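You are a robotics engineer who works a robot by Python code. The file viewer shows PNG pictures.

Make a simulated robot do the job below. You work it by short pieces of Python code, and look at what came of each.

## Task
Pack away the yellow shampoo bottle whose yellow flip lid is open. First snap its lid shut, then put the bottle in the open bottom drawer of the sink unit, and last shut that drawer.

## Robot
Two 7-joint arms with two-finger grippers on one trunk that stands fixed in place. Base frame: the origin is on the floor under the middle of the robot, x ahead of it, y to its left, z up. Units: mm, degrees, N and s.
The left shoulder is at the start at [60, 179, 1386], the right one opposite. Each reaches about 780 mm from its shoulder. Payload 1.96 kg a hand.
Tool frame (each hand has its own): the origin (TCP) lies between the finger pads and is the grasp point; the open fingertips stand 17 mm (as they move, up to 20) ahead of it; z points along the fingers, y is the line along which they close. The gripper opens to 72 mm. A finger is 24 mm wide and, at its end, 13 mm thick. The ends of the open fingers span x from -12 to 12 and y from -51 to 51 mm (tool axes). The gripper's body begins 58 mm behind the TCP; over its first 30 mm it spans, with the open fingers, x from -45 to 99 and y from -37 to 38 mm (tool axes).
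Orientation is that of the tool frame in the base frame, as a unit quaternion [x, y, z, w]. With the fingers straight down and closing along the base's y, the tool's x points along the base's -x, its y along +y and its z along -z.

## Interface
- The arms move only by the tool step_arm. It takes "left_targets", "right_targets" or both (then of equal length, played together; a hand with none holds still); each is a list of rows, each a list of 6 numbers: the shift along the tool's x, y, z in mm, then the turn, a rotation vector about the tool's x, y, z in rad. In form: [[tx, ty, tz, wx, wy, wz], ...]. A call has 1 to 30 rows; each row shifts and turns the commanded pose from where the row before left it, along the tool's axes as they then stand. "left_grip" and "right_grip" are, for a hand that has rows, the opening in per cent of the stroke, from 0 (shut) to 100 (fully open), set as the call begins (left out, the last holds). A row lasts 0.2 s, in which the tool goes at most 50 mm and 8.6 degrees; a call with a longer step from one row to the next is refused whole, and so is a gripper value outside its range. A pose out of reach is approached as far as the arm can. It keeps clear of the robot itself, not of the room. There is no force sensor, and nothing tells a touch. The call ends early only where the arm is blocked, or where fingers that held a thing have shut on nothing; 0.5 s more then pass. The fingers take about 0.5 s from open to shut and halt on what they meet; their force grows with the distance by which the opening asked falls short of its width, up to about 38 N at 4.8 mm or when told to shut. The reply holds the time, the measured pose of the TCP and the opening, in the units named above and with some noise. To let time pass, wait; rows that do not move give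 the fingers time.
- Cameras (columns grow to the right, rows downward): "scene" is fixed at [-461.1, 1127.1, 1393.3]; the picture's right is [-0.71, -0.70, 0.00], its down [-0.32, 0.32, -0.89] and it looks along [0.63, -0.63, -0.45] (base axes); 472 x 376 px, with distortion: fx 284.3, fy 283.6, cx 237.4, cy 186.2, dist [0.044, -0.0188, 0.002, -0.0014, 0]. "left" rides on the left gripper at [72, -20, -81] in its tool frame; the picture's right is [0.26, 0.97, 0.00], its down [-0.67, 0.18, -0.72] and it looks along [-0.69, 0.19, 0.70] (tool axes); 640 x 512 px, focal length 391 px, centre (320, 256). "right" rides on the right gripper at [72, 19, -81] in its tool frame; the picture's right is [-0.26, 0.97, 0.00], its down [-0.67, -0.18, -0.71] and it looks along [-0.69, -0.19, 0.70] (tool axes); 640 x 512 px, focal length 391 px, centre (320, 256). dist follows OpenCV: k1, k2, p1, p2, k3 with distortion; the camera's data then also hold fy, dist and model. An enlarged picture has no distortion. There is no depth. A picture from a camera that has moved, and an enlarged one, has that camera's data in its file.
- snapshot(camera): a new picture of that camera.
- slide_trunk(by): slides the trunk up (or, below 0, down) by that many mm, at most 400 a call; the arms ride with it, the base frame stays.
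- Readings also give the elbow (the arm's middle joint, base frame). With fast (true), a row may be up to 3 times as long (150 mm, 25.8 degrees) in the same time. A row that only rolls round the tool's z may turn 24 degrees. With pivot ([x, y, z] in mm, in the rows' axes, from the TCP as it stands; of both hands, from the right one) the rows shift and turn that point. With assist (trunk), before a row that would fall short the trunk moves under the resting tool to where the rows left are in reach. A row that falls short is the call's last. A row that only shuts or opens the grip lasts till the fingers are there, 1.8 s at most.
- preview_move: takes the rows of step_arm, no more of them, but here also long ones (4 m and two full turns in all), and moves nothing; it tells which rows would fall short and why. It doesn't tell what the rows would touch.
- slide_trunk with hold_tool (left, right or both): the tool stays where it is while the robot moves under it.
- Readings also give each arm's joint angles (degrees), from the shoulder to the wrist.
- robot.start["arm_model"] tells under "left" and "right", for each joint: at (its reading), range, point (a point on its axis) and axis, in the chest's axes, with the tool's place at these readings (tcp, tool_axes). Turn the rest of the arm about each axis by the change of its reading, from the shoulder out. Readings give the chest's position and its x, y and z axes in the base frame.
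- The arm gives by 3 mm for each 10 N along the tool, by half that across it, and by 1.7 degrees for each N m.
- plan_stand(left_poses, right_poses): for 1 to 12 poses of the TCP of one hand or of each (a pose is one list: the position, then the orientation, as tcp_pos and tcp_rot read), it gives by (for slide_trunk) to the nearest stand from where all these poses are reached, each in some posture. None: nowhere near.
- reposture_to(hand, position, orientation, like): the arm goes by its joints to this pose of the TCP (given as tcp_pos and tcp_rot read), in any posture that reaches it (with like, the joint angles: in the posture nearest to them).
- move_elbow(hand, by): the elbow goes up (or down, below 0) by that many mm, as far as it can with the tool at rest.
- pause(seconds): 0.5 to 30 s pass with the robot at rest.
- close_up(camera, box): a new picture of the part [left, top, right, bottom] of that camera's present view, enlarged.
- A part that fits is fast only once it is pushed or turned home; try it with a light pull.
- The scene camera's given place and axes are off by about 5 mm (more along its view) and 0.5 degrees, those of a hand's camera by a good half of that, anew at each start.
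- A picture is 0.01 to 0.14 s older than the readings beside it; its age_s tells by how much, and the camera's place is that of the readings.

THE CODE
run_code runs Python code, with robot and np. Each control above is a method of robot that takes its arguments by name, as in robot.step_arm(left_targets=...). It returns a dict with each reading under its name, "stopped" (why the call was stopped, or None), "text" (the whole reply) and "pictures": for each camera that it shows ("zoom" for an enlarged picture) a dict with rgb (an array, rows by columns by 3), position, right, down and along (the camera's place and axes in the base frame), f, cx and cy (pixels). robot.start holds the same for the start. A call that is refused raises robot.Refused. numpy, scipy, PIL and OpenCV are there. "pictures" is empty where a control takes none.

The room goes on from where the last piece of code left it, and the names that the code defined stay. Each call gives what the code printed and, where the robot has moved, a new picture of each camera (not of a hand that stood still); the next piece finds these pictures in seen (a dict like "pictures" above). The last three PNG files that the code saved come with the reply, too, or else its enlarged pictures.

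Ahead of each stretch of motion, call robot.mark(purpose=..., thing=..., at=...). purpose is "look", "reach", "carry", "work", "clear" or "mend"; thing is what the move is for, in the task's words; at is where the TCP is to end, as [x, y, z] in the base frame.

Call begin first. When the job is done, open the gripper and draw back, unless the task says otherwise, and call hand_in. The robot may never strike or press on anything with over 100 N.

Request:
begin()

```text
The code runs in /workdir/runs/start0.
time_s: 0.0
left_tcp_pos: [345.7, 371.1, 1255.8]
left_tcp_rot: [-0.001, 1.0, 0.0, -0.001]
left_grip_width: 72.3
left_joint angles: [33.5, 13.0, -0.5, 121.6, 0.2, 45.3, -34.1]
left_elbow: [137.3, 231.1, 1642.5]
right_tcp_pos: [275.6, 46.6, 1306.8]
right_tcp_rot: [0.001, 1.0, -0.001, 0.001]
right_grip_width: 72.0
right_joint angles: [-18.1, 0.9, 28.4, 126.0, -0.6, 53.3, 46.8]
right_elbow: [85.9, -151.9, 1653.7]
trunk travel left (down, up): [-931.0, 59.0]
chest position: [1.7, 1.9, 1385.2]
chest axes: [[1.0, -0.0004, -0.0009], [0.0004, 1.0, -0.001], [0.0009, 0.001, 1.0]]
at 0 s; pictures: scene, right, left
```

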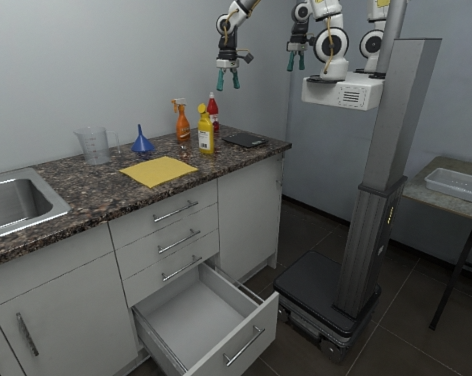

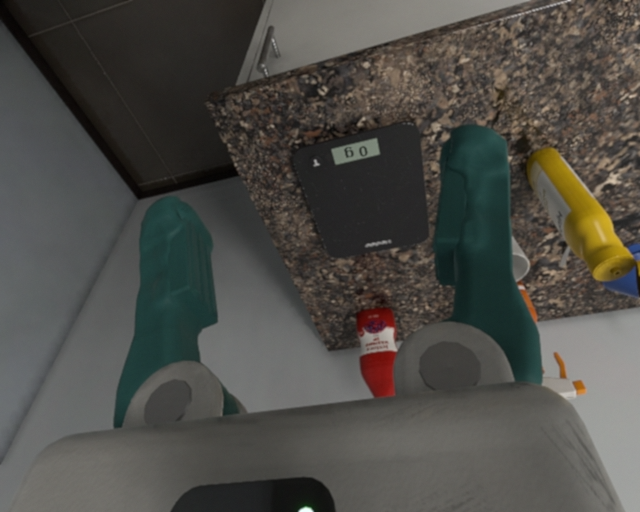

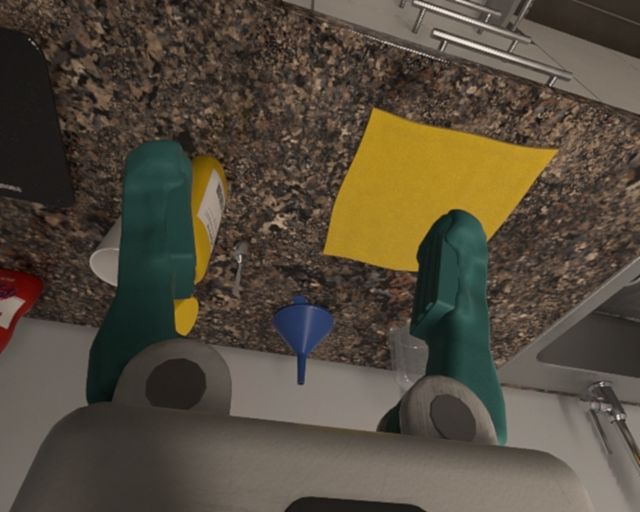

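```python
import numpy as np, json
from PIL import Image
S=robot.start
print(S.keys())
print(S['text'])
print(json.dumps(S['arm_model'],default=lambda o:o.tolist() if hasattr(o,'tolist') else str(o)))
for k,p in S['pictures'].items():
    print(k,{a:b for a,b in p.items() if a!='rgb'})
z1=robot.close_up(camera='scene',box=[165,85,245,165])
z2=robot.close_up(camera='right',box=[500,130,640,300])
z3=robot.close_up(camera='scene',box=[110,190,300,376])
for z in (z1,z2,z3):
    print({a:(b if a!='rgb' else b.shape) for a,b in z['pictures']['zoom'].items()})
```

```text
dict_keys(['stopped', 'text', 'time_s', 'left_tcp_pos', 'left_tcp_rot', 'left_grip_width', 'left_joint angles', 'left_elbow', 'right_tcp_pos', 'right_tcp_rot', 'right_grip_width', 'right_joint angles', 'right_elbow', 'trunk travel left (down, up)', 'chest position', 'chest axes', 'pictures', 'arm_model'])
time_s: 0.0
left_tcp_pos: [345.7, 371.1, 1255.8]
left_tcp_rot: [-0.001, 1.0, 0.0, -0.001]
left_grip_width: 72.3
left_joint angles: [33.5, 13.0, -0.5, 121.6, 0.2, 45.3, -34.1]
left_elbow: [137.3, 231.1, 1642.5]
right_tcp_pos: [275.6, 46.6, 1306.8]
right_tcp_rot: [0.001, 1.0, -0.001, 0.001]
right_grip_width: 72.0
right_joint angles: [-18.1, 0.9, 28.4, 126.0, -0.6, 53.3, 46.8]
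right_elbow: [85.9, -151.9, 1653.7]
trunk travel left (down, up): [-931.0, 59.0]
chest position: [1.7, 1.9, 1385.2]
chest axes: [[1.0, -0.0004, -0.0009], [0.0004, 1.0, -0.001], [0.0009, 0.001, 1.0]]
{"left": {"at": [33.49, 13.03, -0.51, 121.62, 0.15, 45.35, -34.12], "range": [[-129.0, 129.0], [-18.0, 155.0], [-147.0, 147.0], [2.0, 147.0], [-164.0, 164.0], [-115.0, 55.0], [-172.0, 172.0]], "point": [[58.8, 177.2, -99.4], [58.7, 177.1, 0.6], [73.9, 187.1, 79.5], [137.2, 229.3, 255.9], [216.4, 282.8, 210.2], [341.9, 367.9, 60.8], [342.0, 368.0, -9.2]], "axis": [[-0.0009, -0.001, 1.0], [-0.5518, 0.834, 0.0003], [-0.1871, -0.1234, -0.9746], [-0.559, 0.8292, 0.0023], [-0.5897, -0.3995, 0.7019], [-0.5605, 0.8281, 0.0004], [-0.0008, -0.0011, 1.0]], "slides": [false, false, false, false, false, false, false], "tcp": [342.1, 368.1, -127.2], "tool_axes": [[-1.0, 0.0004, -0.0008], [0.0004, 1.0, 0.0011], [0.0008, 0.0011, -1.0]]}, "right": {"at": [-18.06, 0.87, 28.42, 126.0, -0.56, 53.27, 46.8], "range": [[-129.0, 129.0], [-18.0, 155.0], [-147.0, 147.0], [2.0, 147.0], [-164.0, 164.0], [-115.0, 55.0], [-172.0, 172.0]], "point": [[58.8, -179.9, -99.7], [58.7, -180.0, 0.3], [59.8, -179.7, 81.2], [86.2, -153.9, 269.8], [155.6, -80.5, 237.6], [272.5, 43.9, 110.4], [272.5, 43.9, 40.4]], "axis": [[0.0009, 0.001, -1.0], [-0.31, 0.9507, 0.0007], [0.0135, 0.0037, 0.9999], [-0.725, 0.6887, 0.0072], [0.5491, 0.5844, -0.5974], [-0.7291, 0.6844, -0.0006], [0.0011, 0.0002, -1.0]], "slides": [false, false, false, false, false, false, false], "tcp": [272.7, 43.9, -77.6], "tool_axes": [[-1.0, -0.0001, -0.0011], [-0.0001, 1.0, 0.0002], [0.0011, 0.0002, -1.0]]}}
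scene {'position': array([-461.1, 1127.1, 1393.3]), 'right': array([-0.7094, -0.7048,  0.    ]), 'down': array([-0.318 ,  0.3201, -0.8924]), 'along': array([ 0.629 , -0.6331, -0.4512]), 'f': 284.3, 'cx': 237.4, 'cy': 186.2, 'fy': 283.6, 'dist': array([ 0.044 , -0.0188,  0.002 , -0.0014,  0.    ]), 'model': 'radial', 'age_s': 0.078}
right {'position': array([ 204. ,   66.9, 1387.5]), 'right': array([ 0.262 ,  0.9651, -0.0016]), 'down': array([ 0.6752, -0.1821,  0.7148]), 'along': array([ 0.6896, -0.1883, -0.6993]), 'f': 390.7, 'cx': 320.0, 'cy': 256.0, 'age_s': 0.034}
left {'position': array([ 272.6,  351. , 1335.9]), 'right': array([-2.626e-01,  9.649e-01, -7.000e-04]), 'down': array([0.6747, 0.1841, 0.7148]), 'along': array([ 0.6899,  0.1872, -0.6993]), 'f': 390.7, 'cx': 320.0, 'cy': 256.0, 'age_s': 0.022}
{'position': array([-461.1, 1127.1, 1393.3]), 'right': array([-0.7094, -0.7048,  0.    ]), 'down': array([-0.318 ,  0.3201, -0.8924]), 'along': array([ 0.629 , -0.6331, -0.4512]), 'f': 1339.5, 'cx': 387.9, 'cy': 476.4, 'age_s': 0.078, 'rgb': (376, 472, 3)}
{'position': array([ 204. ,   66.9, 1387.5]), 'right': array([ 0.262 ,  0.9651, -0.0016]), 'down': array([ 0.6752, -0.1821,  0.7148]), 'along': array([ 0.6896, -0.1883, -0.6993]), 'f': 1176.7, 'cx': -323.8, 'cy': 379.5, 'age_s': 0.034, 'rgb': (512, 640, 3)}
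{'position': array([-461.1, 1127.1, 1393.3]), 'right': array([-0.7094, -0.7048,  0.    ]), 'down': array([-0.318 ,  0.3201, -0.8924]), 'along': array([ 0.629 , -0.6331, -0.4512]), 'f': 585.0, 'cx': 301.4, 'cy': -7.7, 'age_s': 0.078, 'rgb': (376, 472, 3)}
at 0 s; pictures: 002_zoom.png, 003_zoom.png, 004_zoom.png
```

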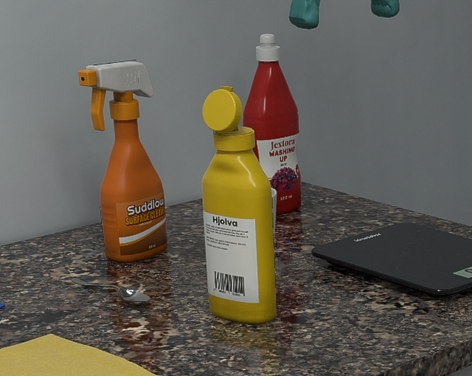

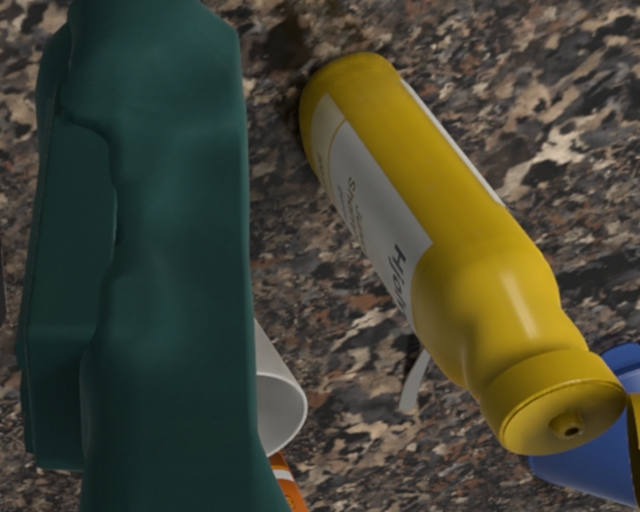

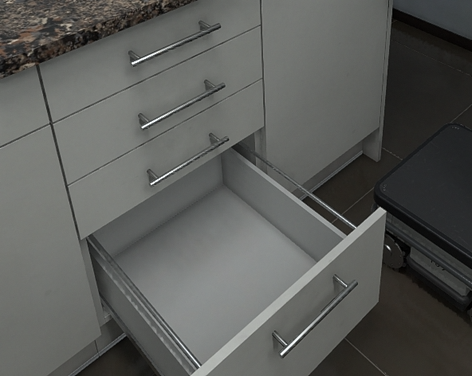

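```python
import cv2
from scipy.spatial.transform import Rotation as Rot
def ray(p,u,v):
    f=p['f']; fy=p.get('fy',f)
    if 'dist' in p:
        K=np.array([[f,0,p['cx']],[0,fy,p['cy']],[0,0,1.]])
        x,y=cv2.undistortPoints(np.array([[[u,v]]],float),K,np.array(p['dist'],float))[0,0]
    else:
        x=(u-p['cx'])/f; y=(v-p['cy'])/fy
    d=np.array(p['along'])+x*np.array(p['right'])+y*np.array(p['down'])
    return np.array(p['position'],float), d/np.linalg.norm(d)
def proj(p,P):
    P=np.atleast_2d(np.array(P,float))-p['position']
    x=P@p['right']/(P@p['along']); y=P@p['down']/(P@p['along'])
    if 'dist' in p:
        k1,k2,p1,p2,k3=p['dist']; r2=x*x+y*y; s=1+k1*r2+k2*r2*r2+k3*r2**3
        x,y=x*s+2*p1*x*y+p2*(r2+2*x*x), y*s+p1*(r2+2*y*y)+2*p2*x*y
    return np.c_[p['cx']+p['f']*x,p['cy']+p.get('fy',p['f'])*y]
def tri(*obs):
    A=np.zeros((3,3));b=np.zeros(3);rs=[]
    for p,u,v in obs:
        o,d=ray(p,u,v);M=np.eye(3)-np.outer(d,d);A+=M;b+=M@o;rs.append((o,M))
    X=np.linalg.solve(A,b)
    return X.round(1),[round(float(np.linalg.norm(M@(X-o))),1) for o,M in rs]
def onp(p,u,v,val,ax=2):
    o,d=ray(p,u,v);return (o+d*(val-o[ax])/d[ax]).round(1)
def zoom(cam,box):
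    return robot.close_up(camera=cam,box=box)['pictures']['zoom']
def save(p,name,s=2,pts=None,gain=1.0):
    im=cv2.resize(np.clip(p['rgb'].astype(float)*gain,0,255).astype(np.uint8),None,fx=s,fy=s,interpolation=cv2.INTER_CUBIC)
    if pts is not None:
        for u,v in proj(p,pts):
            if abs(u)<5000 and abs(v)<5000: cv2.circle(im,(int(round((u+.5)*s-.5)),int(round((v+.5)*s-.5))),1,(255,0,255),-1)
    Image.fromarray(im).save(name)
Z1=z1['pictures']['zoom'];Z2=z2['pictures']['zoom'];Z3=z3['pictures']['zoom']
P0=S['pictures']
Za=zoom('scene',[188,97,222,124])
Zb=zoom('right',[570,230,640,300])
Zc=zoom('left',[130,140,270,350])
save(Za,'a.png');save(Zb,'b.png',1.5);save(Zc,'c.png',1.5)
```

```text
at 0 s; pictures: a.png, b.png, c.png
```

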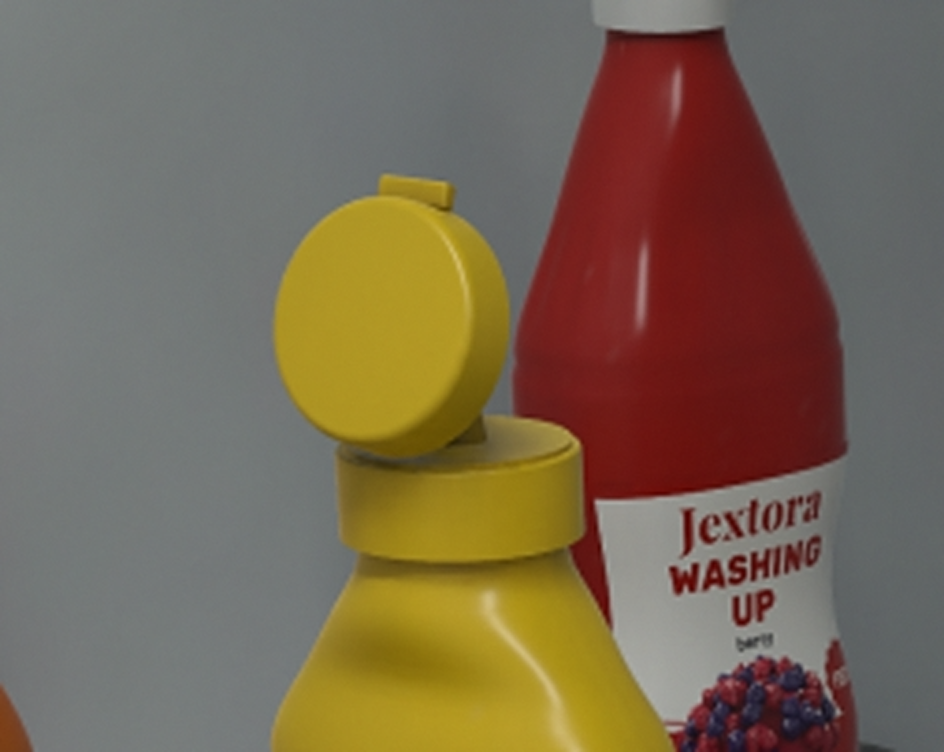

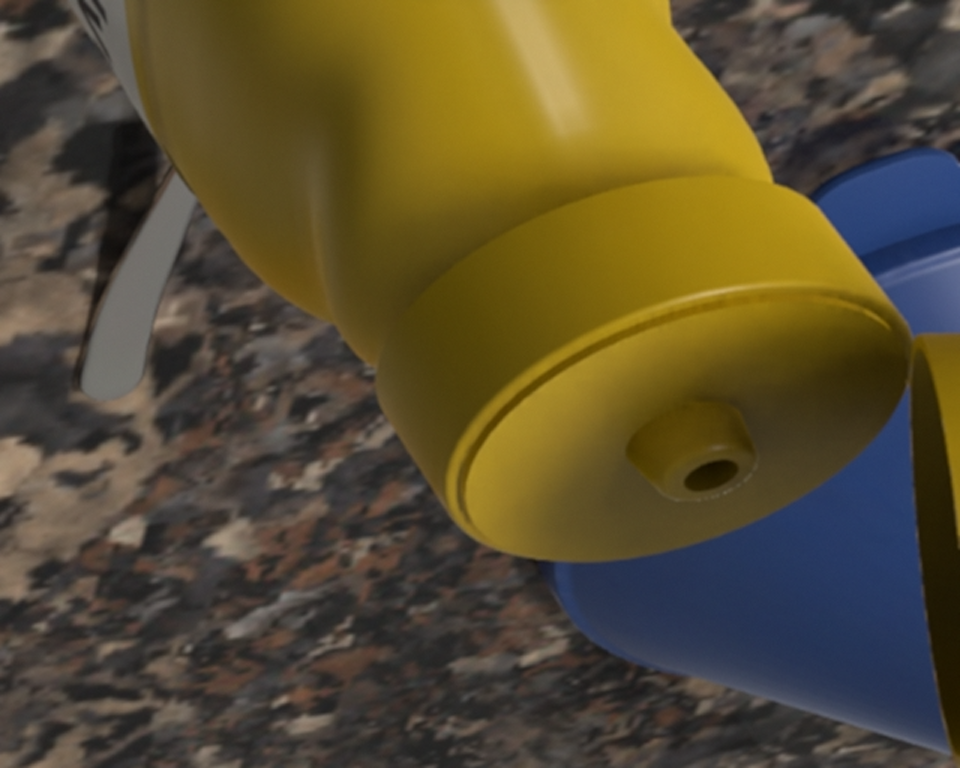

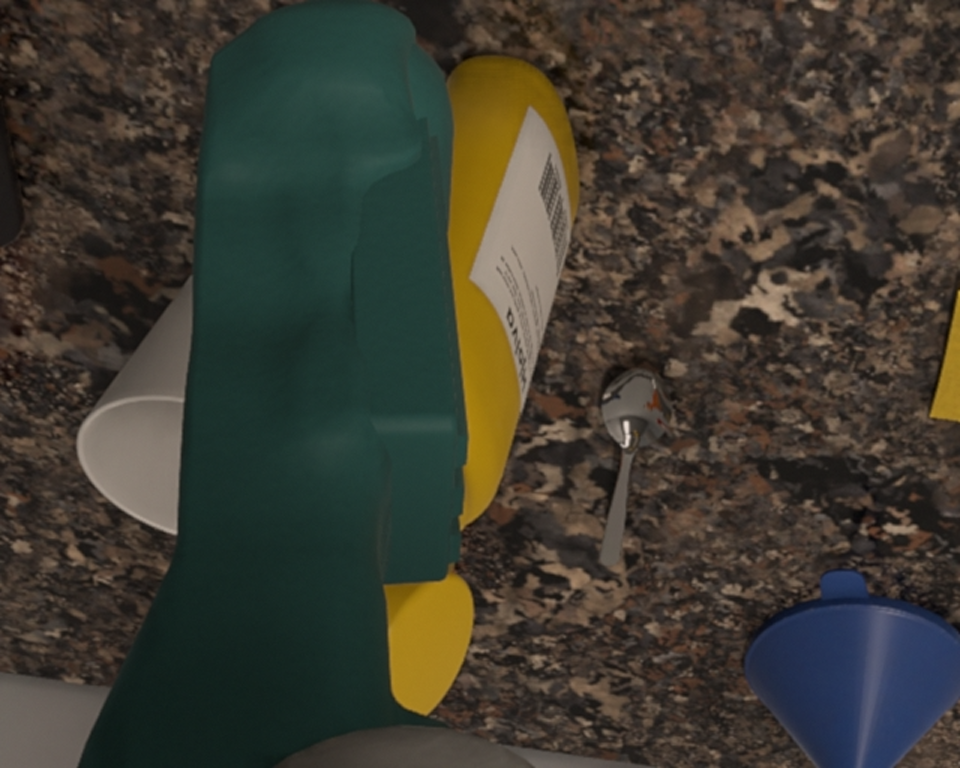

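```python
print('cap top',tri((Za,229.5,222.5),(Zb,452,283)))
print('label near top',tri((Z1,254,218),(Zc,470/1.5,274/1.5)))
print('label near bot',tri((Z1,259,303),(Zc,531/1.5,107/1.5)))
print('spoon',tri((Zb,110/1.5,398/1.5),(Zc,610/1.5,568/1.5)))
print('cloth',tri((P0['left'],324,253),(Z1,51,334)))
print('cloth',tri((P0['left'],374,108),(P0['scene'],199,169)))
print('cloth',tri((P0['left'],557,150),(P0['scene'],152,187)))
Zd=zoom('left',[380,0,600,110])
Ze=zoom('scene',[135,185,235,290])
Zf=zoom('scene',[180,275,300,376])
save(Zd,'a.png',1.5,gain=1.3);save(Ze,'b.png',2,gain=1.5);save(Zf,'c.png',2,gain=1.5)
```

```text
cap top (array([ 585.2,  290.3, 1102.2]), [1.0, 1.0])
label near top (array([ 555.2,  295.3, 1022. ]), [1.7, 1.7])
label near bot (array([556.5, 294.9, 933.1]), [3.3, 3.3])
spoon (array([810.6, 349. , 917. ]), [3.7, 3.7])
cloth (array([677.7, 466.3, 913.6]), [2.9, 2.9])
cloth (array([441. , 456.4, 915.5]), [4.7, 4.7])
cloth (array([430.8, 684. , 917.1]), [5.6, 5.6])
at 0 s; pictures: a.png, b.png, c.png
```

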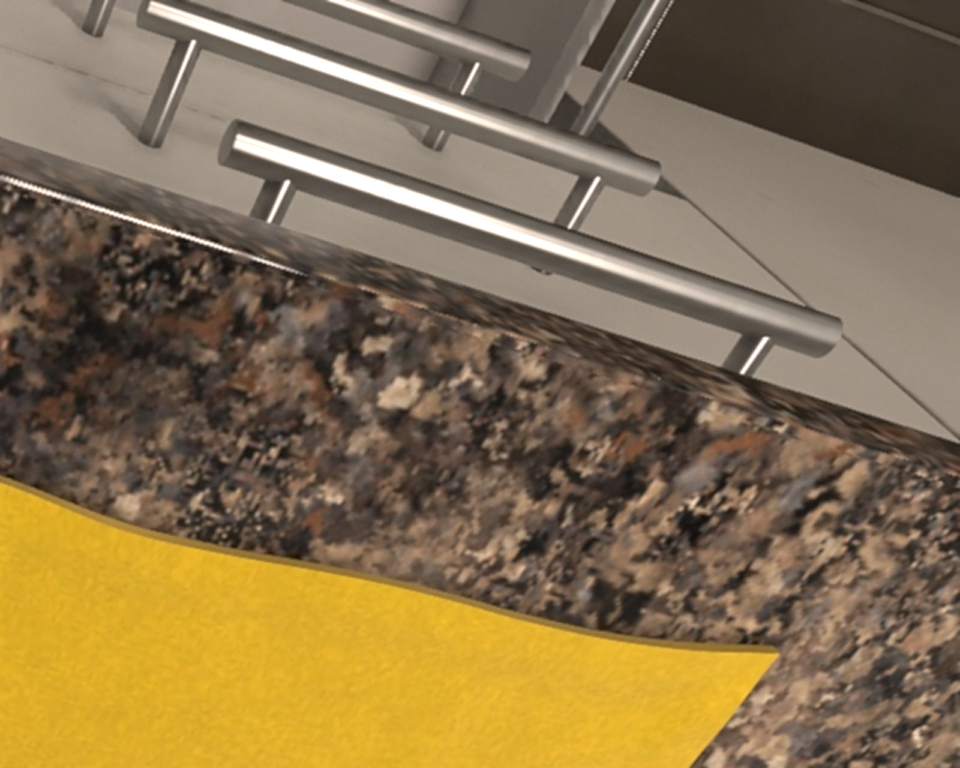

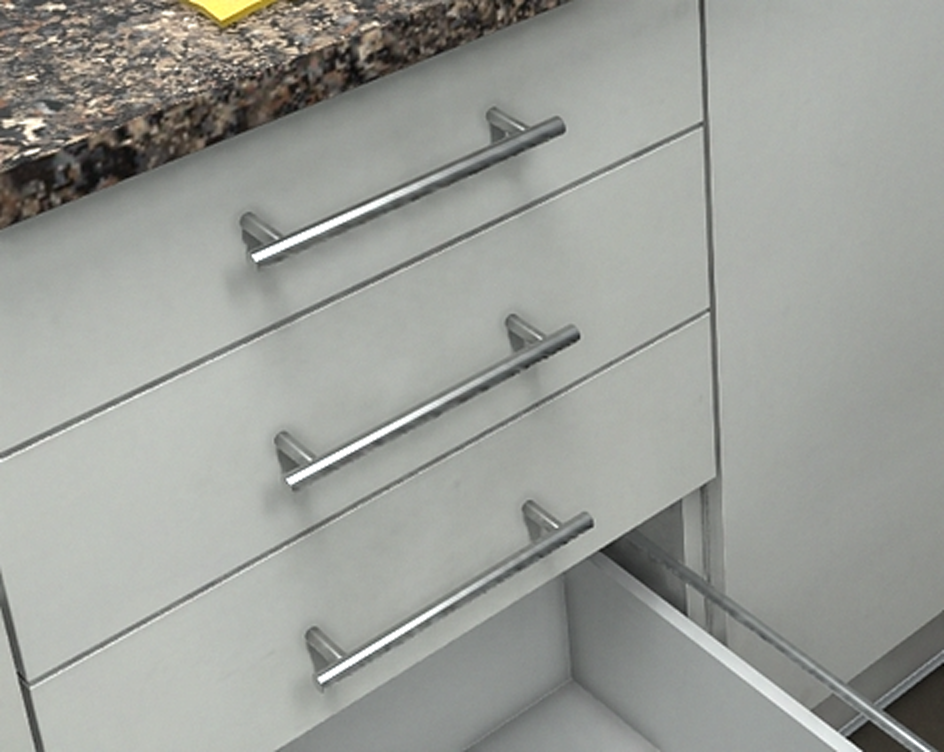

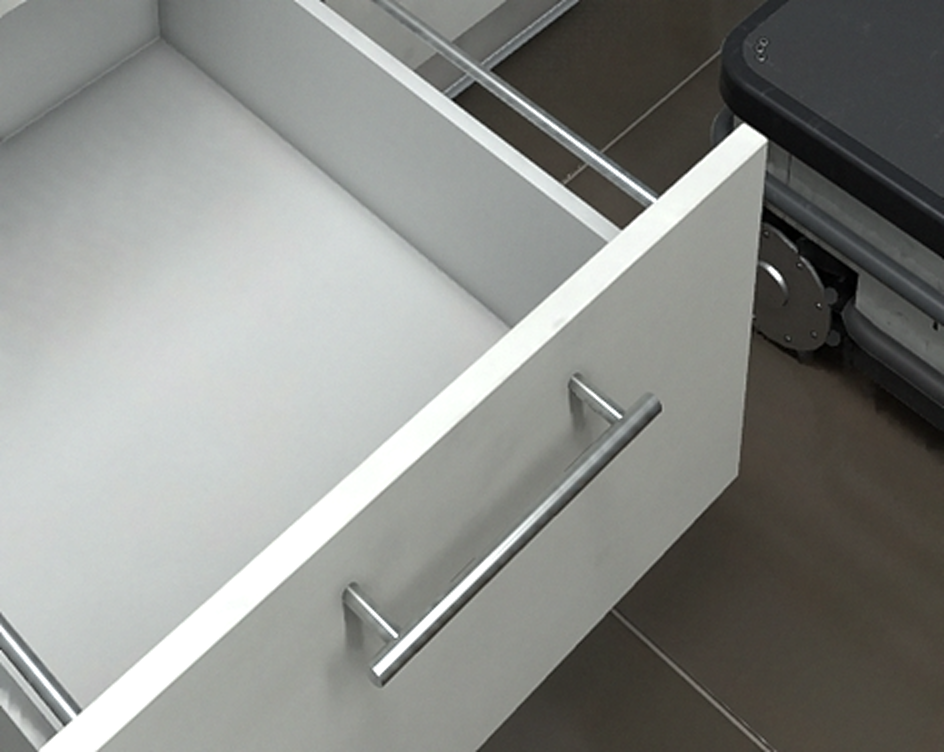

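```python
print('h1 R',tri((Zd,228/1.5,142/1.5),(Ze,561/2,125/2)))
print('h1 L',tri((Zd,832/1.5,338/1.5),(Ze,253/2,259/2)))
print('h2 R',tri((Zd,145/1.5,12/1.5),(Ze,575/2,333/2)))
print('h2 L',tri((Zd,653/1.5,178/1.5),(Ze,289/2,483/2)))
print('h3 L',tri((Zd,525/1.5,66/1.5),(Ze,320/2,683/2)))
print('h2 foot R',tri((Zd,150/1.5,140/1.5),(Ze,512/2,321/2)))
print('h3 foot L',tri((Zd,433/1.5,145/1.5),(Ze,311/2,635/2)))
for X in (385,390,395):
  print(X,[onp(Ze,u/2,v/2,X,0) for u,v in [(703,125),(709,311),(715,478),(30,686)]], onp(Z3,79,240,X,0),onp(Z3,101,334,X,0),onp(Z3,379,127,X,0))
print('counter edge',onp(P0['left'],300,10,912),onp(P0['left'],640,120,912),onp(P0['right'],208,104,912),onp(P0['right'],560,5,912))
Zg=zoom('scene',[115,280,215,376])
save(Zg,'a.png',2,gain=1.5);save(Z3,'b.png',2,gain=1.5);save(P0['scene'],'c.png',2.5,gain=1.4)
```

```text
h1 R (array([379.2, 520.5, 803. ]), [4.3, 4.3])
h1 L (array([379.2, 719.6, 806.1]), [4.5, 4.5])
h2 R (array([379.8, 521.5, 657.1]), [4.8, 4.8])
h2 L (array([378.6, 719.9, 660.3]), [4.8, 4.8])
h3 L (array([378.6, 720.7, 514.1]), [5.5, 5.5])
h2 foot R (array([416.2, 540.6, 657.3]), [4.1, 4.1])
h3 foot L (array([417. , 701.7, 511.5]), [4.3, 4.3])
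385 [array([385. , 402.8, 750.7]), array([385. , 403.5, 610.1]), array([385. , 403.6, 471.2]), array([385. , 869. , 610.5])] [385.  872.8 475.2] [385.  874.7 194.4] [385.  -69.4 189.8]
390 [array([390. , 398.5, 746.9]), array([390. , 399.2, 605.5]), array([390. , 399.3, 465.8]), array([390. , 867.5, 605.9])] [390.  871.3 469.8] [390.  873.2 187.3] [390.  -76.5 182.7]
395 [array([395. , 394.2, 743.1]), array([395. , 394.9, 600.8]), array([395. , 395. , 460.3]), array([395. , 866. , 601.3])] [395.  869.8 464.4] [395.  871.8 180.2] [395.  -83.6 175.6]
counter edge [375.3 359.1 912. ] [379.8 759.1 912. ] [ 375.2 -124.9  912. ] [374.9 280.8 912. ]
at 0 s; pictures: a.png, b.png, c.png
```

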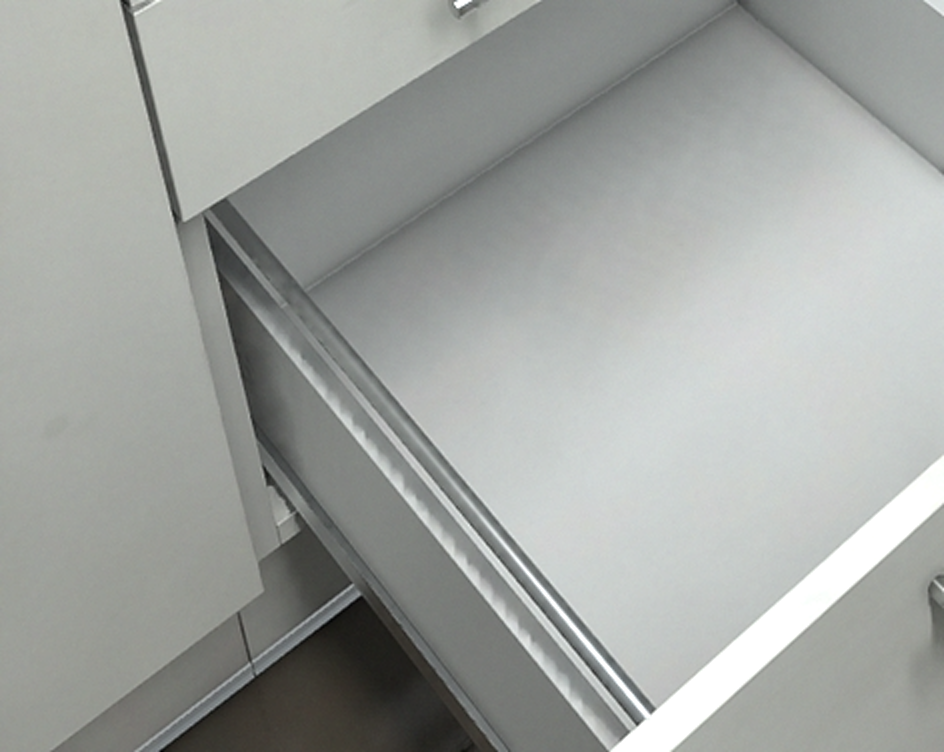

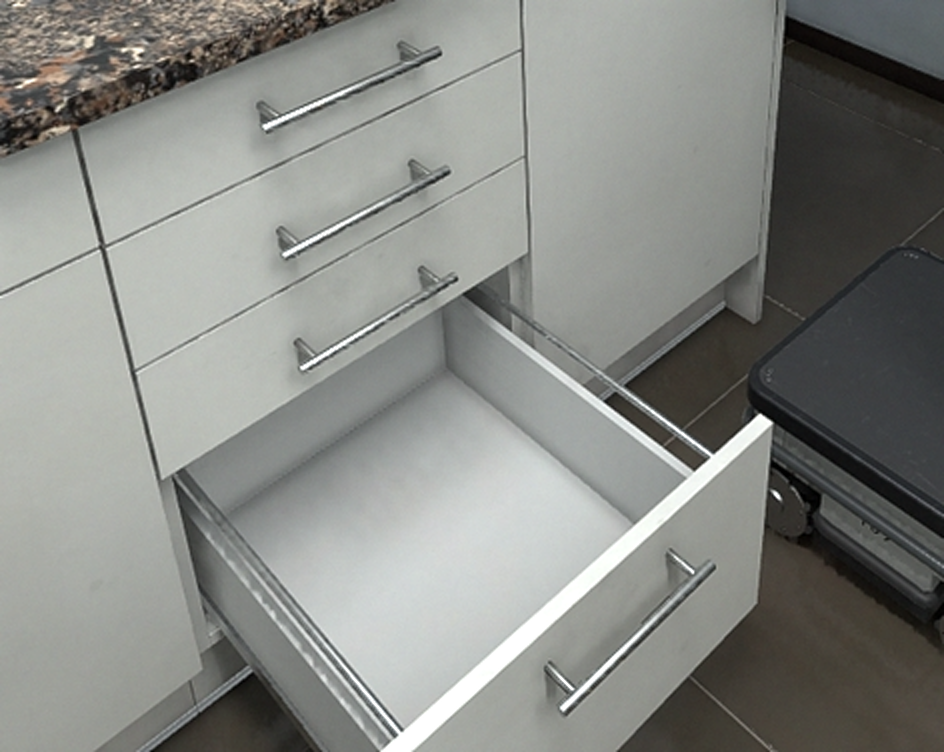

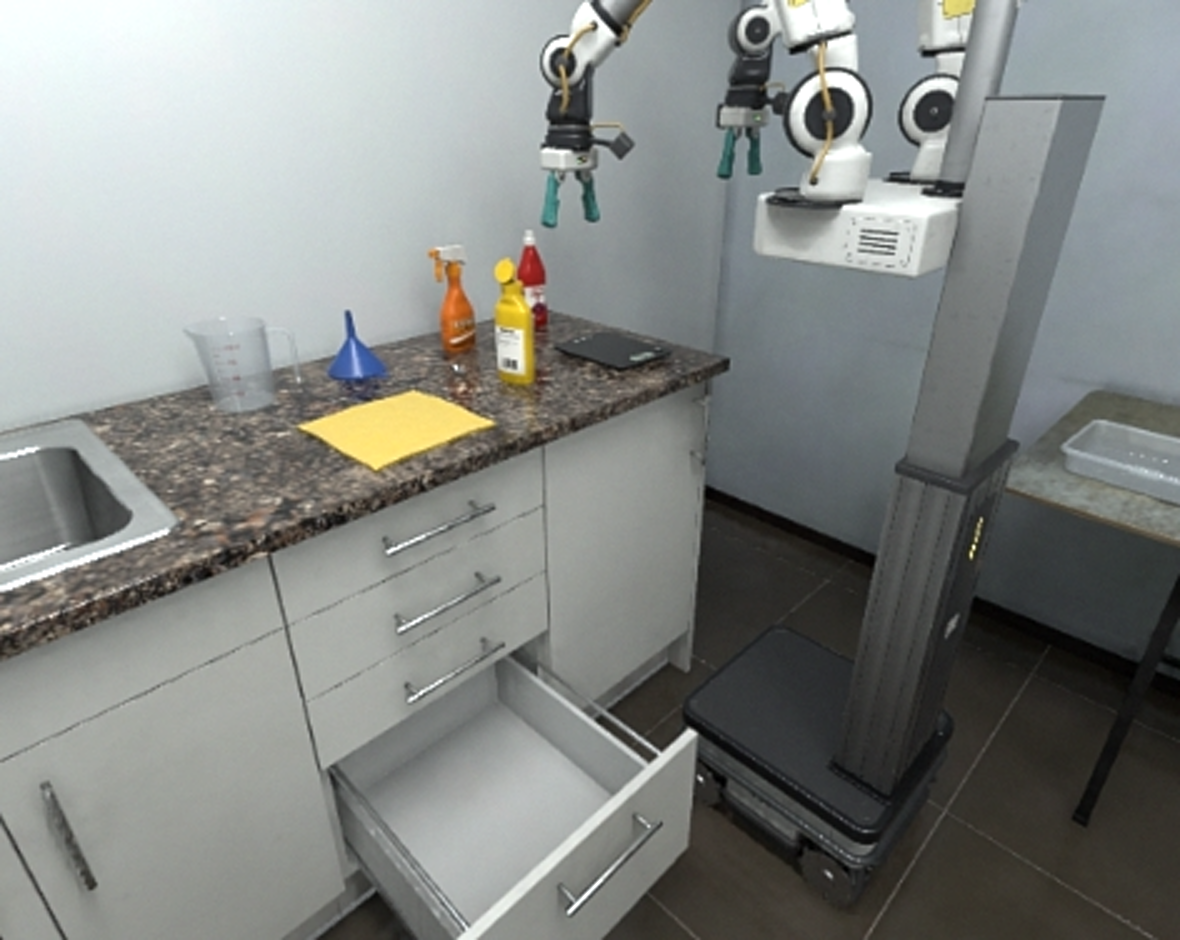

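```python
X=416
print([onp(Ze,u/2,v/2,X,0) for u,v in [(703,125),(709,311),(715,478),(30,686)]], onp(Zg,182/2,222/2,X,0),onp(Zg,263/2,591/2,X,0))
zt=onp(Ze,715/2,478/2,X,0)[2]-3
c=onp(Zf,767/2,140/2,zt);print('front top right outer',c,'inner',onp(Zf,745/2,124/2,zt))
print('front bottom right',onp(Zf,738/2,476/2,c[0],0))
print('feet',onp(Zf,576/2,381/2,c[0],0),onp(Zf,350/2,592/2,c[0],0))
print('bar ends',onp(Zf,654/2,402/2,c[0]-37,0),onp(Zf,376/2,677/2,c[0]-37,0))
for y in (410,420,430):
    print(y,'floor corner',onp(Zf,160/2,38/2,y,1),onp(Zf,510/2,326/2,y,1),'side top',onp(Zf,296/2,0,y,1),onp(Zf,608/2,241/2,y,1), 'rail',onp(Zf,655/2,200/2,y,1))
Zh=zoom('scene',[205,45,315,100])
def R_of(q): return Rot.from_quat(q).as_matrix()
pts=[]
for h in ('left','right'):
    p=np.array(S[h+'_tcp_pos']);R=R_of(S[h+'_tcp_rot'])
    for y in (-43,43): pts.append(p+R@[0,y,17])
    pts.append(p+R@[72,-20 if h=='left' else 19,-81])
save(Zh,'a.png',2.5,pts,gain=1.4)
Zi=zoom('scene',[185,120,230,158]); save(Zi,'b.png',2,gain=1.4)
Zj=zoom('right',[515,140,600,230]); save(Zj,'c.png',1.5,gain=1.4)
```

```text
[array([416. , 376.3, 727.2]), array([416. , 377. , 581.4]), array([416. , 377.1, 437.4]), array([416. , 859.6, 581.9])] [416.  860.9 439.4] [416.  865.4 147.8]
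front top right outer [ 35.6 376.2 434.4] inner [ 51.5 375.8 434.4]
front bottom right [ 35.6 374.7 144.3]
feet [ 35.6 534.4 380.9] [ 35.6 696.4 381.8]
bar ends [ -1.4 514.9 380.7] [ -1.4 714.3 379. ]
410 floor corner [564.2 410.  162.9] [197.8 410.  168.2] side top [401.2 410.  312.5] [119.1 410.  312.6] rail [ 85.7 410.  374. ]
420 floor corner [549.9 420.  180. ] [188.6 420.  185.2] side top [389.2 420.  327.6] [111.  420.  327.6] rail [ 78.1 420.  388.3]
430 floor corner [535.6 430.  197.2] [179.4 430.  202.3] side top [377.2 430.  342.7] [102.9 430.  342.7] rail [ 70.4 430.  402.5]
at 0 s; pictures: a.png, b.png, c.png
```

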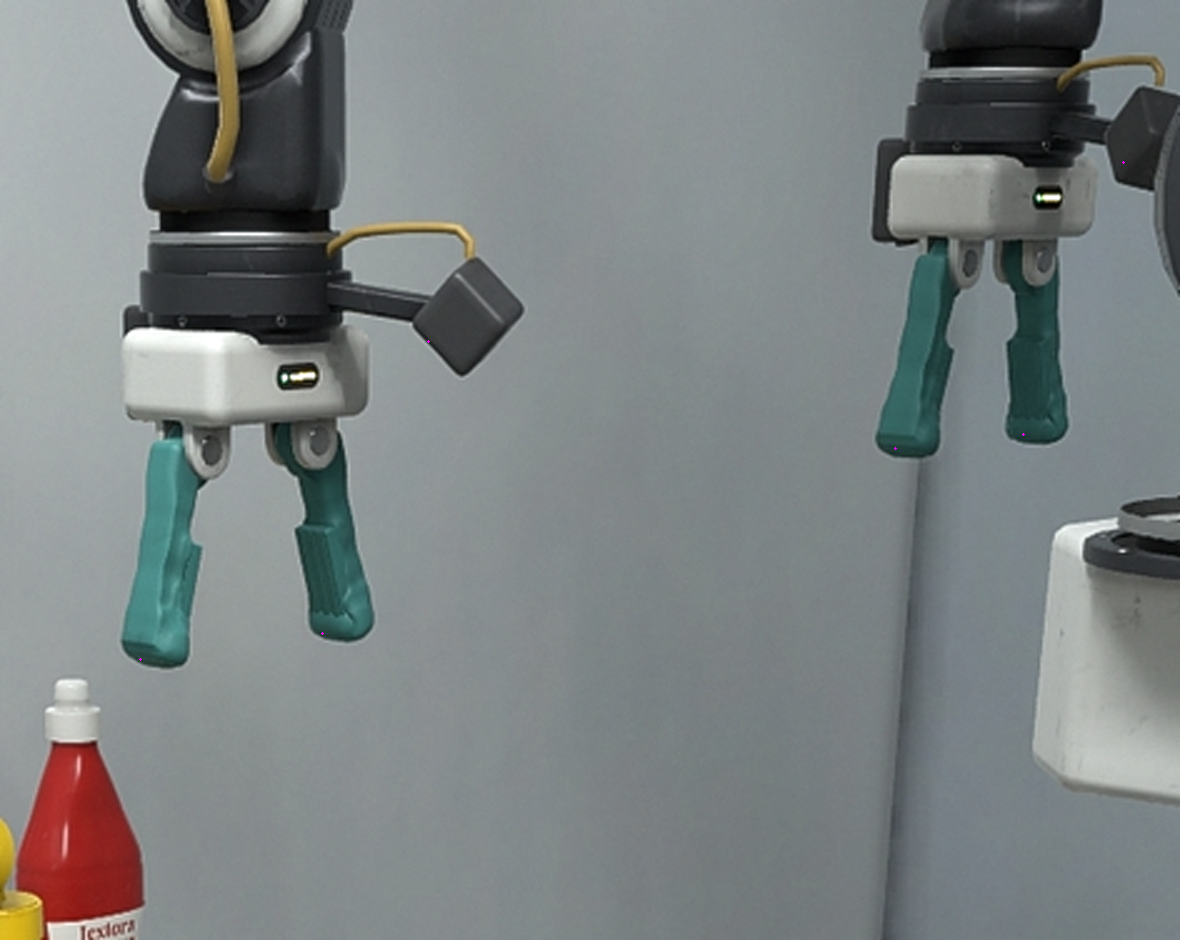

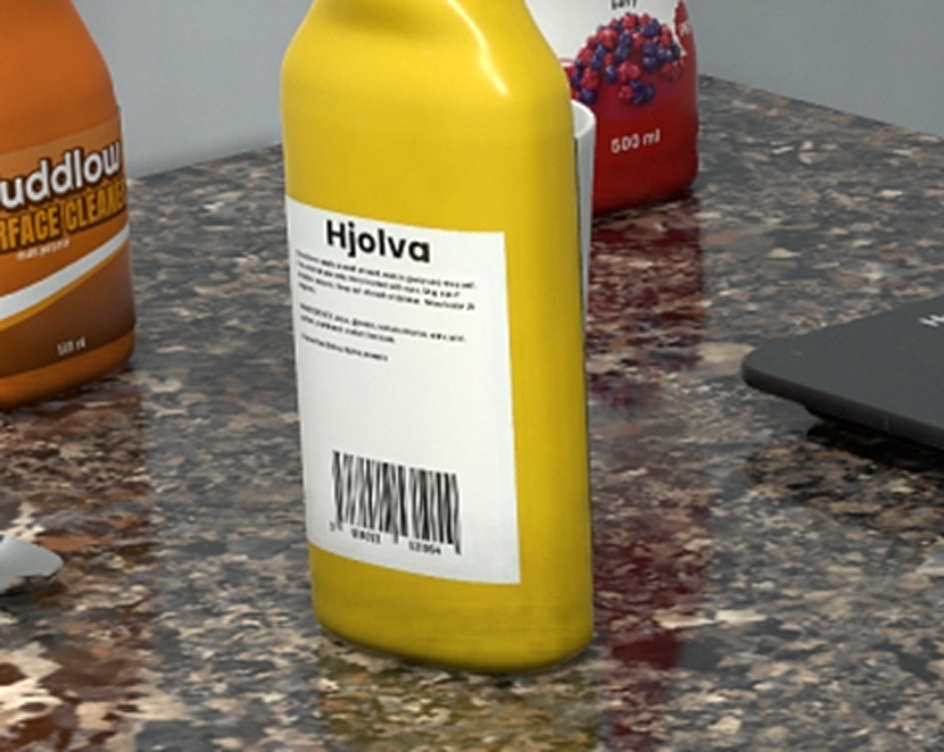

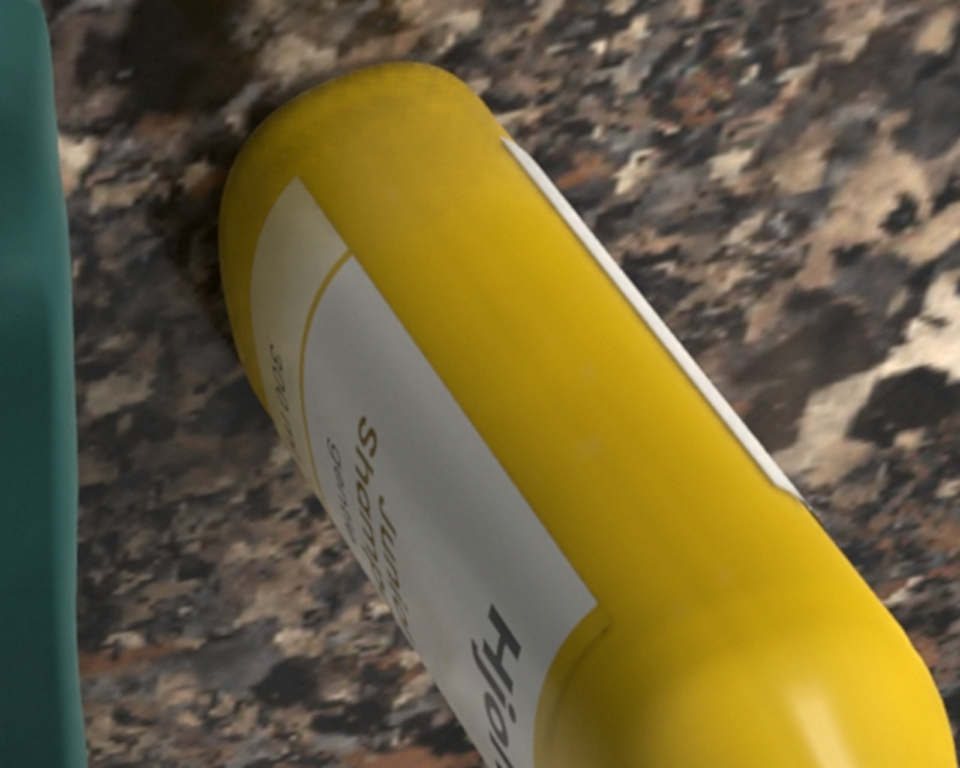

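```python
from scipy.optimize import least_squares
def camof(p):
    return p.get('cam')
for p in (Z1,Z3,Za,Ze,Zf,Zg,Zh,Zi,P0['scene']): p['cam']='scene'
for p in (Z2,Zb,Zj,P0['right']): p['cam']='right'
for p in (Zc,Zd,P0['left']): p['cam']='left'
CORR={k:np.zeros(6) for k in ('scene','left','right')}
def cor(p,C=None):
    c=(C or CORR)[p['cam']]
    R=np.c_[p['right'],p['down'],p['along']]
    R2=R@Rot.from_rotvec(np.radians(c[3:])).as_matrix()
    q=dict(p);q['position']=p['position']+R@c[:3];q['right'],q['down'],q['along']=R2.T
    return q
matches={
'cap':[(Za,229.5,222.5),(Zb,452,283)],
'ltop':[(Zi,504/2,233/2),(Zc,470/1.5,274/1.5),(Zj,776/1.5,485/1.5)],
'lbot':[(Zi,520/2,583/2),(Zc,531/1.5,107/1.5),(Zj,501/1.5,139/1.5)],
'spoon':[(Zb,110/1.5,398/1.5),(Zc,610/1.5,568/1.5)],
'cloth':[(P0['left'],324,253),(Z1,51,334)],
'cloth2':[(Zd,778/1.5,652/1.5),(Ze,222/2,21/2)],
'h1R':[(Zd,228/1.5,142/1.5),(Ze,561/2,125/2)],
'h1L':[(Zd,832/1.5,338/1.5),(Ze,253/2,259/2)],
'h2R':[(Zd,145/1.5,12/1.5),(Ze,575/2,333/2)],
'h2L':[(Zd,653/1.5,178/1.5),(Ze,289/2,483/2)],
'h3L':[(Zd,525/1.5,66/1.5),(Ze,320/2,683/2)],
'f2R':[(Zd,150/1.5,140/1.5),(Ze,512/2,321/2)],
'f3L':[(Zd,433/1.5,145/1.5),(Ze,311/2,635/2)]}
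known=[(Zh,156/2.5,664/2.5,pts[0]),(Zh,343/2.5,638/2.5,pts[1]),(Zh,908/2.5,455/2.5,pts[3]),(Zh,1038/2.5,441/2.5,pts[4])]
def tri2(obs,C=None):
    A=np.zeros((3,3));b=np.zeros(3);rs=[]
    for p,u,v in obs:
        o,d=ray(cor(p,C),u,v);M=np.eye(3)-np.outer(d,d);A+=M;b+=M@o;rs.append((o,M))
    X=np.linalg.solve(A,b);return X,np.concatenate([M@(X-o) for o,M in rs])
def res(x):
    C={'scene':x[:6],'left':x[6:12],'right':x[12:]}
    r=[x[:6]/[4,4,7,.35,.35,.35],x[6:12]/[2,2,3,.22,.22,.22],x[12:]/[2,2,3,.22,.22,.22]]
    Xs={}
    for k,o in matches.items():
        Xs[k],e=tri2(o,C);r.append(e/0.6)
    for p,u,v,X in known:
        o,d=ray(cor(p,C),u,v);r.append(np.cross(d,X-o)/1.5)
    r.append([(Xs['h1R']-Xs['h1L'])[2],(Xs['h2R']-Xs['h2L'])[2],(Xs['cloth']-Xs['cloth2'])[2]/1.5])
    r.append((Xs['h1L']-Xs['h3L'])[:2])
    return np.concatenate(r)
sol=least_squares(res,np.zeros(18));x=sol.x
CORR={'scene':x[:6],'left':x[6:12],'right':x[12:]}
np.set_printoptions(suppress=True,precision=2,linewidth=150)
print(CORR,sol.cost)
for k,o in matches.items():
    X,e=tri2(o);print(k,X,np.abs(e).max().round(2))
zc=tri2(matches['cloth'])[0][2]-2
print('cup rim',onp(cor(Zc),78/1.5,440/1.5,zc+90),onp(cor(Z2),306,405,zc+90))
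# finger geometry
Zk=zoom('scene',[210,62,246,94]);Zk['cam']='scene';save(Zk,'a.png',2,gain=1.6)
```

```text
{'scene': array([-33.14, -10.87,  68.19,   0.81,   1.63,   0.51]), 'left': array([-3.37, -3.75,  0.54,  0.15, -0.6 ,  0.37]), 'right': array([ 1.96, -1.03,  0.23, -0.11,  0.27,  0.11])} 2778.402000710766
cap [ 569.93  285.04 1115.52] 0.5
ltop [ 536.53  291.8  1039.37] 0.42
lbot [536.33 291.79 958.06] 0.51
spoon [775.36 338.06 942.9 ] 0.22
cloth [651.79 450.29 939.16] 0.03
cloth2 [427.37 665.05 935.33] 0.1
h1R [375.2 505.8 833.7] 0.05
h1L [377.61 693.21 835.59] 0.04
h2R [375.24 505.84 699.17] 0.25
h2L [376.63 691.77 701.24] 0.05
h3L [376.27 691.07 567.01] 0.23
f2R [409.26 523.06 699.56] 0.18
f3L [411.5  672.51 565.06] 0.39
cup rim [ 645.5  174.2 1027.2] [ 650.7  242.5 1027.2]
at 0 s; pictures: a.png
```

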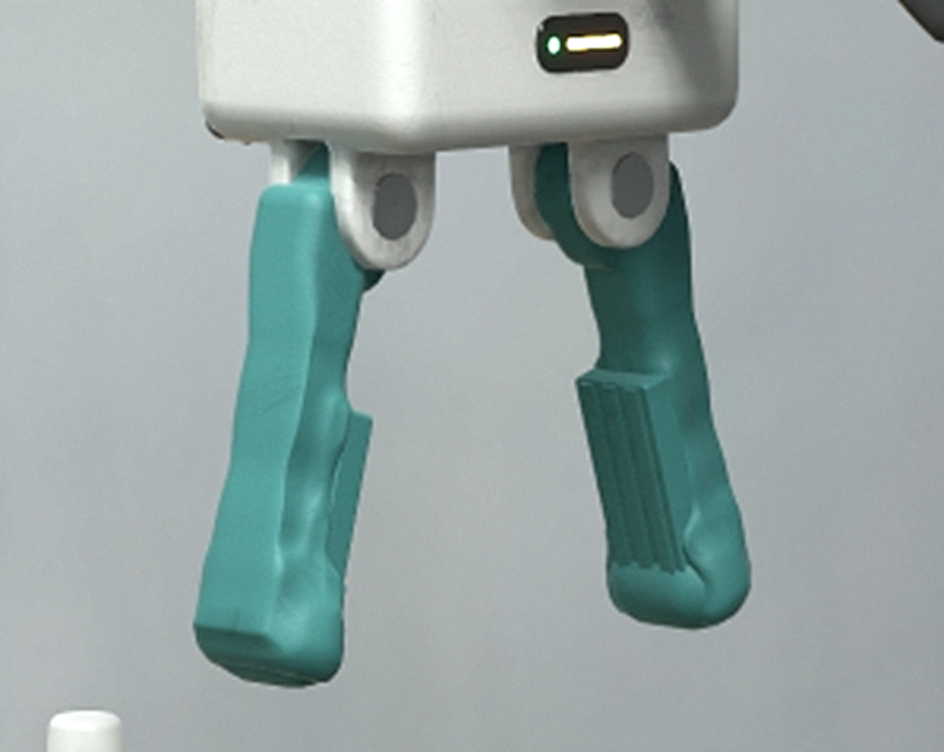

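```python
known=[(Zh,156/2.5,664/2.5,pts[1]),(Zh,343/2.5,638/2.5,pts[0]),(Zh,908/2.5,455/2.5,pts[4]),(Zh,1038/2.5,441/2.5,pts[3])]
sol=least_squares(res,np.zeros(18));x=sol.x
CORR={'scene':x[:6],'left':x[6:12],'right':x[12:]}
print(CORR,sol.cost)
for k,o in matches.items():
    X,e=tri2(o);print(k,X,np.abs(e).max().round(2))
zc=tri2(matches['cloth'])[0][2]-2
print('cup rim',onp(cor(Zc),78/1.5,440/1.5,zc+90),onp(cor(Z2),306,405,zc+90))
lt=tri2(matches['ltop'])[0];lb=tri2(matches['lbot'])[0]
print('front label corners',onp(cor(Zj),598/1.5,602/1.5,lt[2]),onp(cor(Zj),297/1.5,177/1.5,lb[2]))
# finger geometry in tool frame, left hand
p=np.array(S['left_tcp_pos']);R=R_of(S['left_tcp_rot'])
def intool(pic,u,v,xt):
    o,d=ray(cor(pic),u,v);o=R.T@(o-p);d=R.T@d;return o+d*(xt-o[0])/d[0]
for n,u,v,xt in [('pad rear mid',607,381,0),('pad front mid',648,570,0),('pad rear near',640,387,7),('pad rear near L',372,418,7),('pivot R',632,185,13),('pivot L',394,206,13),('pivot end',628,247,13),('tip',680,625,0),('tip',272,684,0)]:
    print(n,intool(Zk,u/2,v/2,xt))
for n,u,v,xt in [('pad rear near',450,428,7),('pad rear far',447,578,-7),('pad front',430,140,7)]:
    print(n,intool(Zc,u/1.5,v/1.5,xt))
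```

```text
{'scene': array([-4.7 , -0.27,  0.94,  0.1 , -0.01, -0.14]), 'left': array([ 1.6 , -0.25,  0.61,  0.21, -0.03, -0.46]), 'right': array([-0.73,  0.96,  0.54, -0.29, -0.05,  0.13])} 15.92878327652392
cap [ 592.36  291.02 1102.37] 0.01
ltop [ 556.86  297.47 1021.75] 0.46
lbot [557.26 297.4  934.65] 0.11
spoon [821.35 350.65 910.64] 0.23
cloth [678.18 468.81 913.59] 0.32
cloth2 [432.13 690.96 913.05] 0.08
h1R [379.63 521.07 803.84] 0.24
h1L [378.87 720.13 805.85] 0.02
h2R [380.19 521.38 658.19] 0.43
h2L [378.22 719.56 660.3 ] 0.08
h3L [378.23 719.65 514.24] 0.35
f2R [416.39 540.6  658.22] 0.14
f3L [416.51 700.79 511.76] 0.44
cup rim [ 684.7  169.4 1001.6] [ 686.5  248.8 1001.6]
front label corners [ 573.2  278.  1021.8] [556.  267.8 934.6]
pad rear mid [  0.   -28.83 -20.  ]
pad front mid [  0.   -37.8    8.97]
pad rear near [  7.   -29.16 -19.61]
pad rear near L [  7.    27.79 -19.38]
pivot R [ 13.   -21.59 -49.62]
pivot L [ 13.    28.06 -49.45]
pivot end [ 13.   -20.69 -40.85]
tip [  0.   -45.03  18.03]
tip [ 0.   43.12 18.18]
pad rear near [  7.   -29.54 -19.9 ]
pad rear far [ -7.   -29.05 -20.52]
pad front [  7.   -37.18   7.03]
at 0 s; pictures: none, as the robot has not moved
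```

```python
def hull_d(pic,P3,uv):
    q=proj(cor(pic),P3).astype(np.float32);h=cv2.convexHull(q)
    sc=np.linalg.norm(P3.mean(0)-pic['position'])/pic['f']
    return np.array([cv2.pointPolygonTest(h,(float(u),float(v)),True) for u,v in uv])*sc
th=np.linspace(0,2*np.pi,120,endpoint=False)
def parts(m):
    cx,cy,zt,r,hc,yaw,ang,hl,a,b,n,z0,zs,yaw2=m
    U=np.array([np.cos(np.radians(yaw)),np.sin(np.radians(yaw)),0]);V=np.array([-U[1],U[0],0]);W=np.array([0,0,1.])
    C=np.array([cx,cy,zt]);circ=r*(np.outer(np.cos(th),U)+np.outer(np.sin(th),V))
    collar=np.r_[C+circ,C+circ-hc*W]
    H=C+r*V;A=np.radians(ang);e=-V*np.cos(A)+W*np.sin(A);nn=V*np.sin(A)+W*np.cos(A)
    c2=H+r*e+r*(np.outer(np.cos(th),U)+np.outer(np.sin(th),e))
    lid=np.r_[c2,c2+hl*nn]
    U=np.array([np.cos(np.radians(yaw2)),np.sin(np.radians(yaw2)),0]);V=np.array([-U[1],U[0],0])
    se=np.outer(a*np.sign(np.cos(th))*np.abs(np.cos(th))**(2/n),U)+np.outer(b*np.sign(np.sin(th))*np.abs(np.sin(th))**(2/n),V)
    body=np.r_[se+[cx,cy,z0],se+[cx,cy,zs]]
    return dict(collar=collar,lid=lid,body=body,face=c2+hl*nn,rim=c2)
obs=[('collar',Za,2,[(336,460),(338,500),(341,540),(380,557),(450,563),(520,558),(570,546),(584,520),(583,470),(570,431),(530,419)]),
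('collar',Zb,1.5,[(378,400),(410,455),(450,515),(500,550),(580,562),(680,548),(780,510),(860,455),(905,390),(908,330),(860,258),(815,205),(700,176),(560,207),(440,277)]),
('lid',Za,2,[(274,330),(285,272),(320,222),(360,199),(480,235),(503,280),(510,330),(495,390),(460,436),(410,458),(350,446),(305,420),(282,380)]),
('face',Za,2,[(274,330),(285,272),(320,222),(440,222),(465,265),(471,315),(455,380),(420,425),(375,444),(305,420)]),
('rim',Zb,1.5,[(911,380),(912,450),(918,550),(930,660),(946,745)]),
('lid',Zc,1.5,[(465,582),(473,620),(466,655),(448,690),(428,712)]),
('body',Zi,2,[(282,130),(290,250),(300,420),(311,580),(571,130),(580,300),(587,450),(593,600),(340,640),(400,661),(490,673),(560,665)]),
('body',Zj,1.5,[(218,240),(228,310),(260,400),(330,520),(410,645),(235,160),(290,103),(390,62),(450,75),(510,135),(650,308),(800,495),(880,597)]),
('body',Zc,1.5,[(500,55),(545,75),(572,130),(579,190),(560,275),(530,395),(460,65)])]
def r2(m):
    P=parts(m)
    return np.concatenate([hull_d(pic,P[k],(np.array(uv)+.5)/s-.5) for k,pic,s,uv in obs])
m0=np.array([592,291,1102,20,16,15,105,9,37,19,2.6,913,1055,15.])
def jac(f,m,h=0.05):
    return np.array([(f(m+h*e)-f(m-h*e))/(2*h) for e in np.eye(len(m))]).T
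so=least_squares(r2,m0,jac=lambda m:jac(r2,m));M=so.x
print(dict(zip('cx,cy,zt,r,hc,yaw,ang,hl,a,b,n,z0,zs,yaw2'.split(','),M.round(1))),np.abs(so.fun).max(),so.fun.std())
P=parts(M);allp=np.r_[P['collar'],P['lid'],P['body']]
save(cor(Za),'a.png',2,allp);save(cor(Z2),'b.png',1.5,allp);save(cor(Zc),'c.png',1.5,allp)
```

```text
{'cx': np.float64(592.7), 'cy': np.float64(290.7), 'zt': np.float64(1103.5), 'r': np.float64(20.3), 'hc': np.float64(16.0), 'yaw': np.float64(13.0), 'ang': np.float64(67.3), 'hl': np.float64(9.7), 'a': np.float64(37.2), 'b': np.float64(21.9), 'n': np.float64(2.8), 'z0': np.float64(911.5), 'zs': np.float64(1594.8), 'yaw2': np.float64(13.1)} 1.5680928412157207 0.49796997872791715
at 0 s; pictures: a.png, b.png, c.png
```

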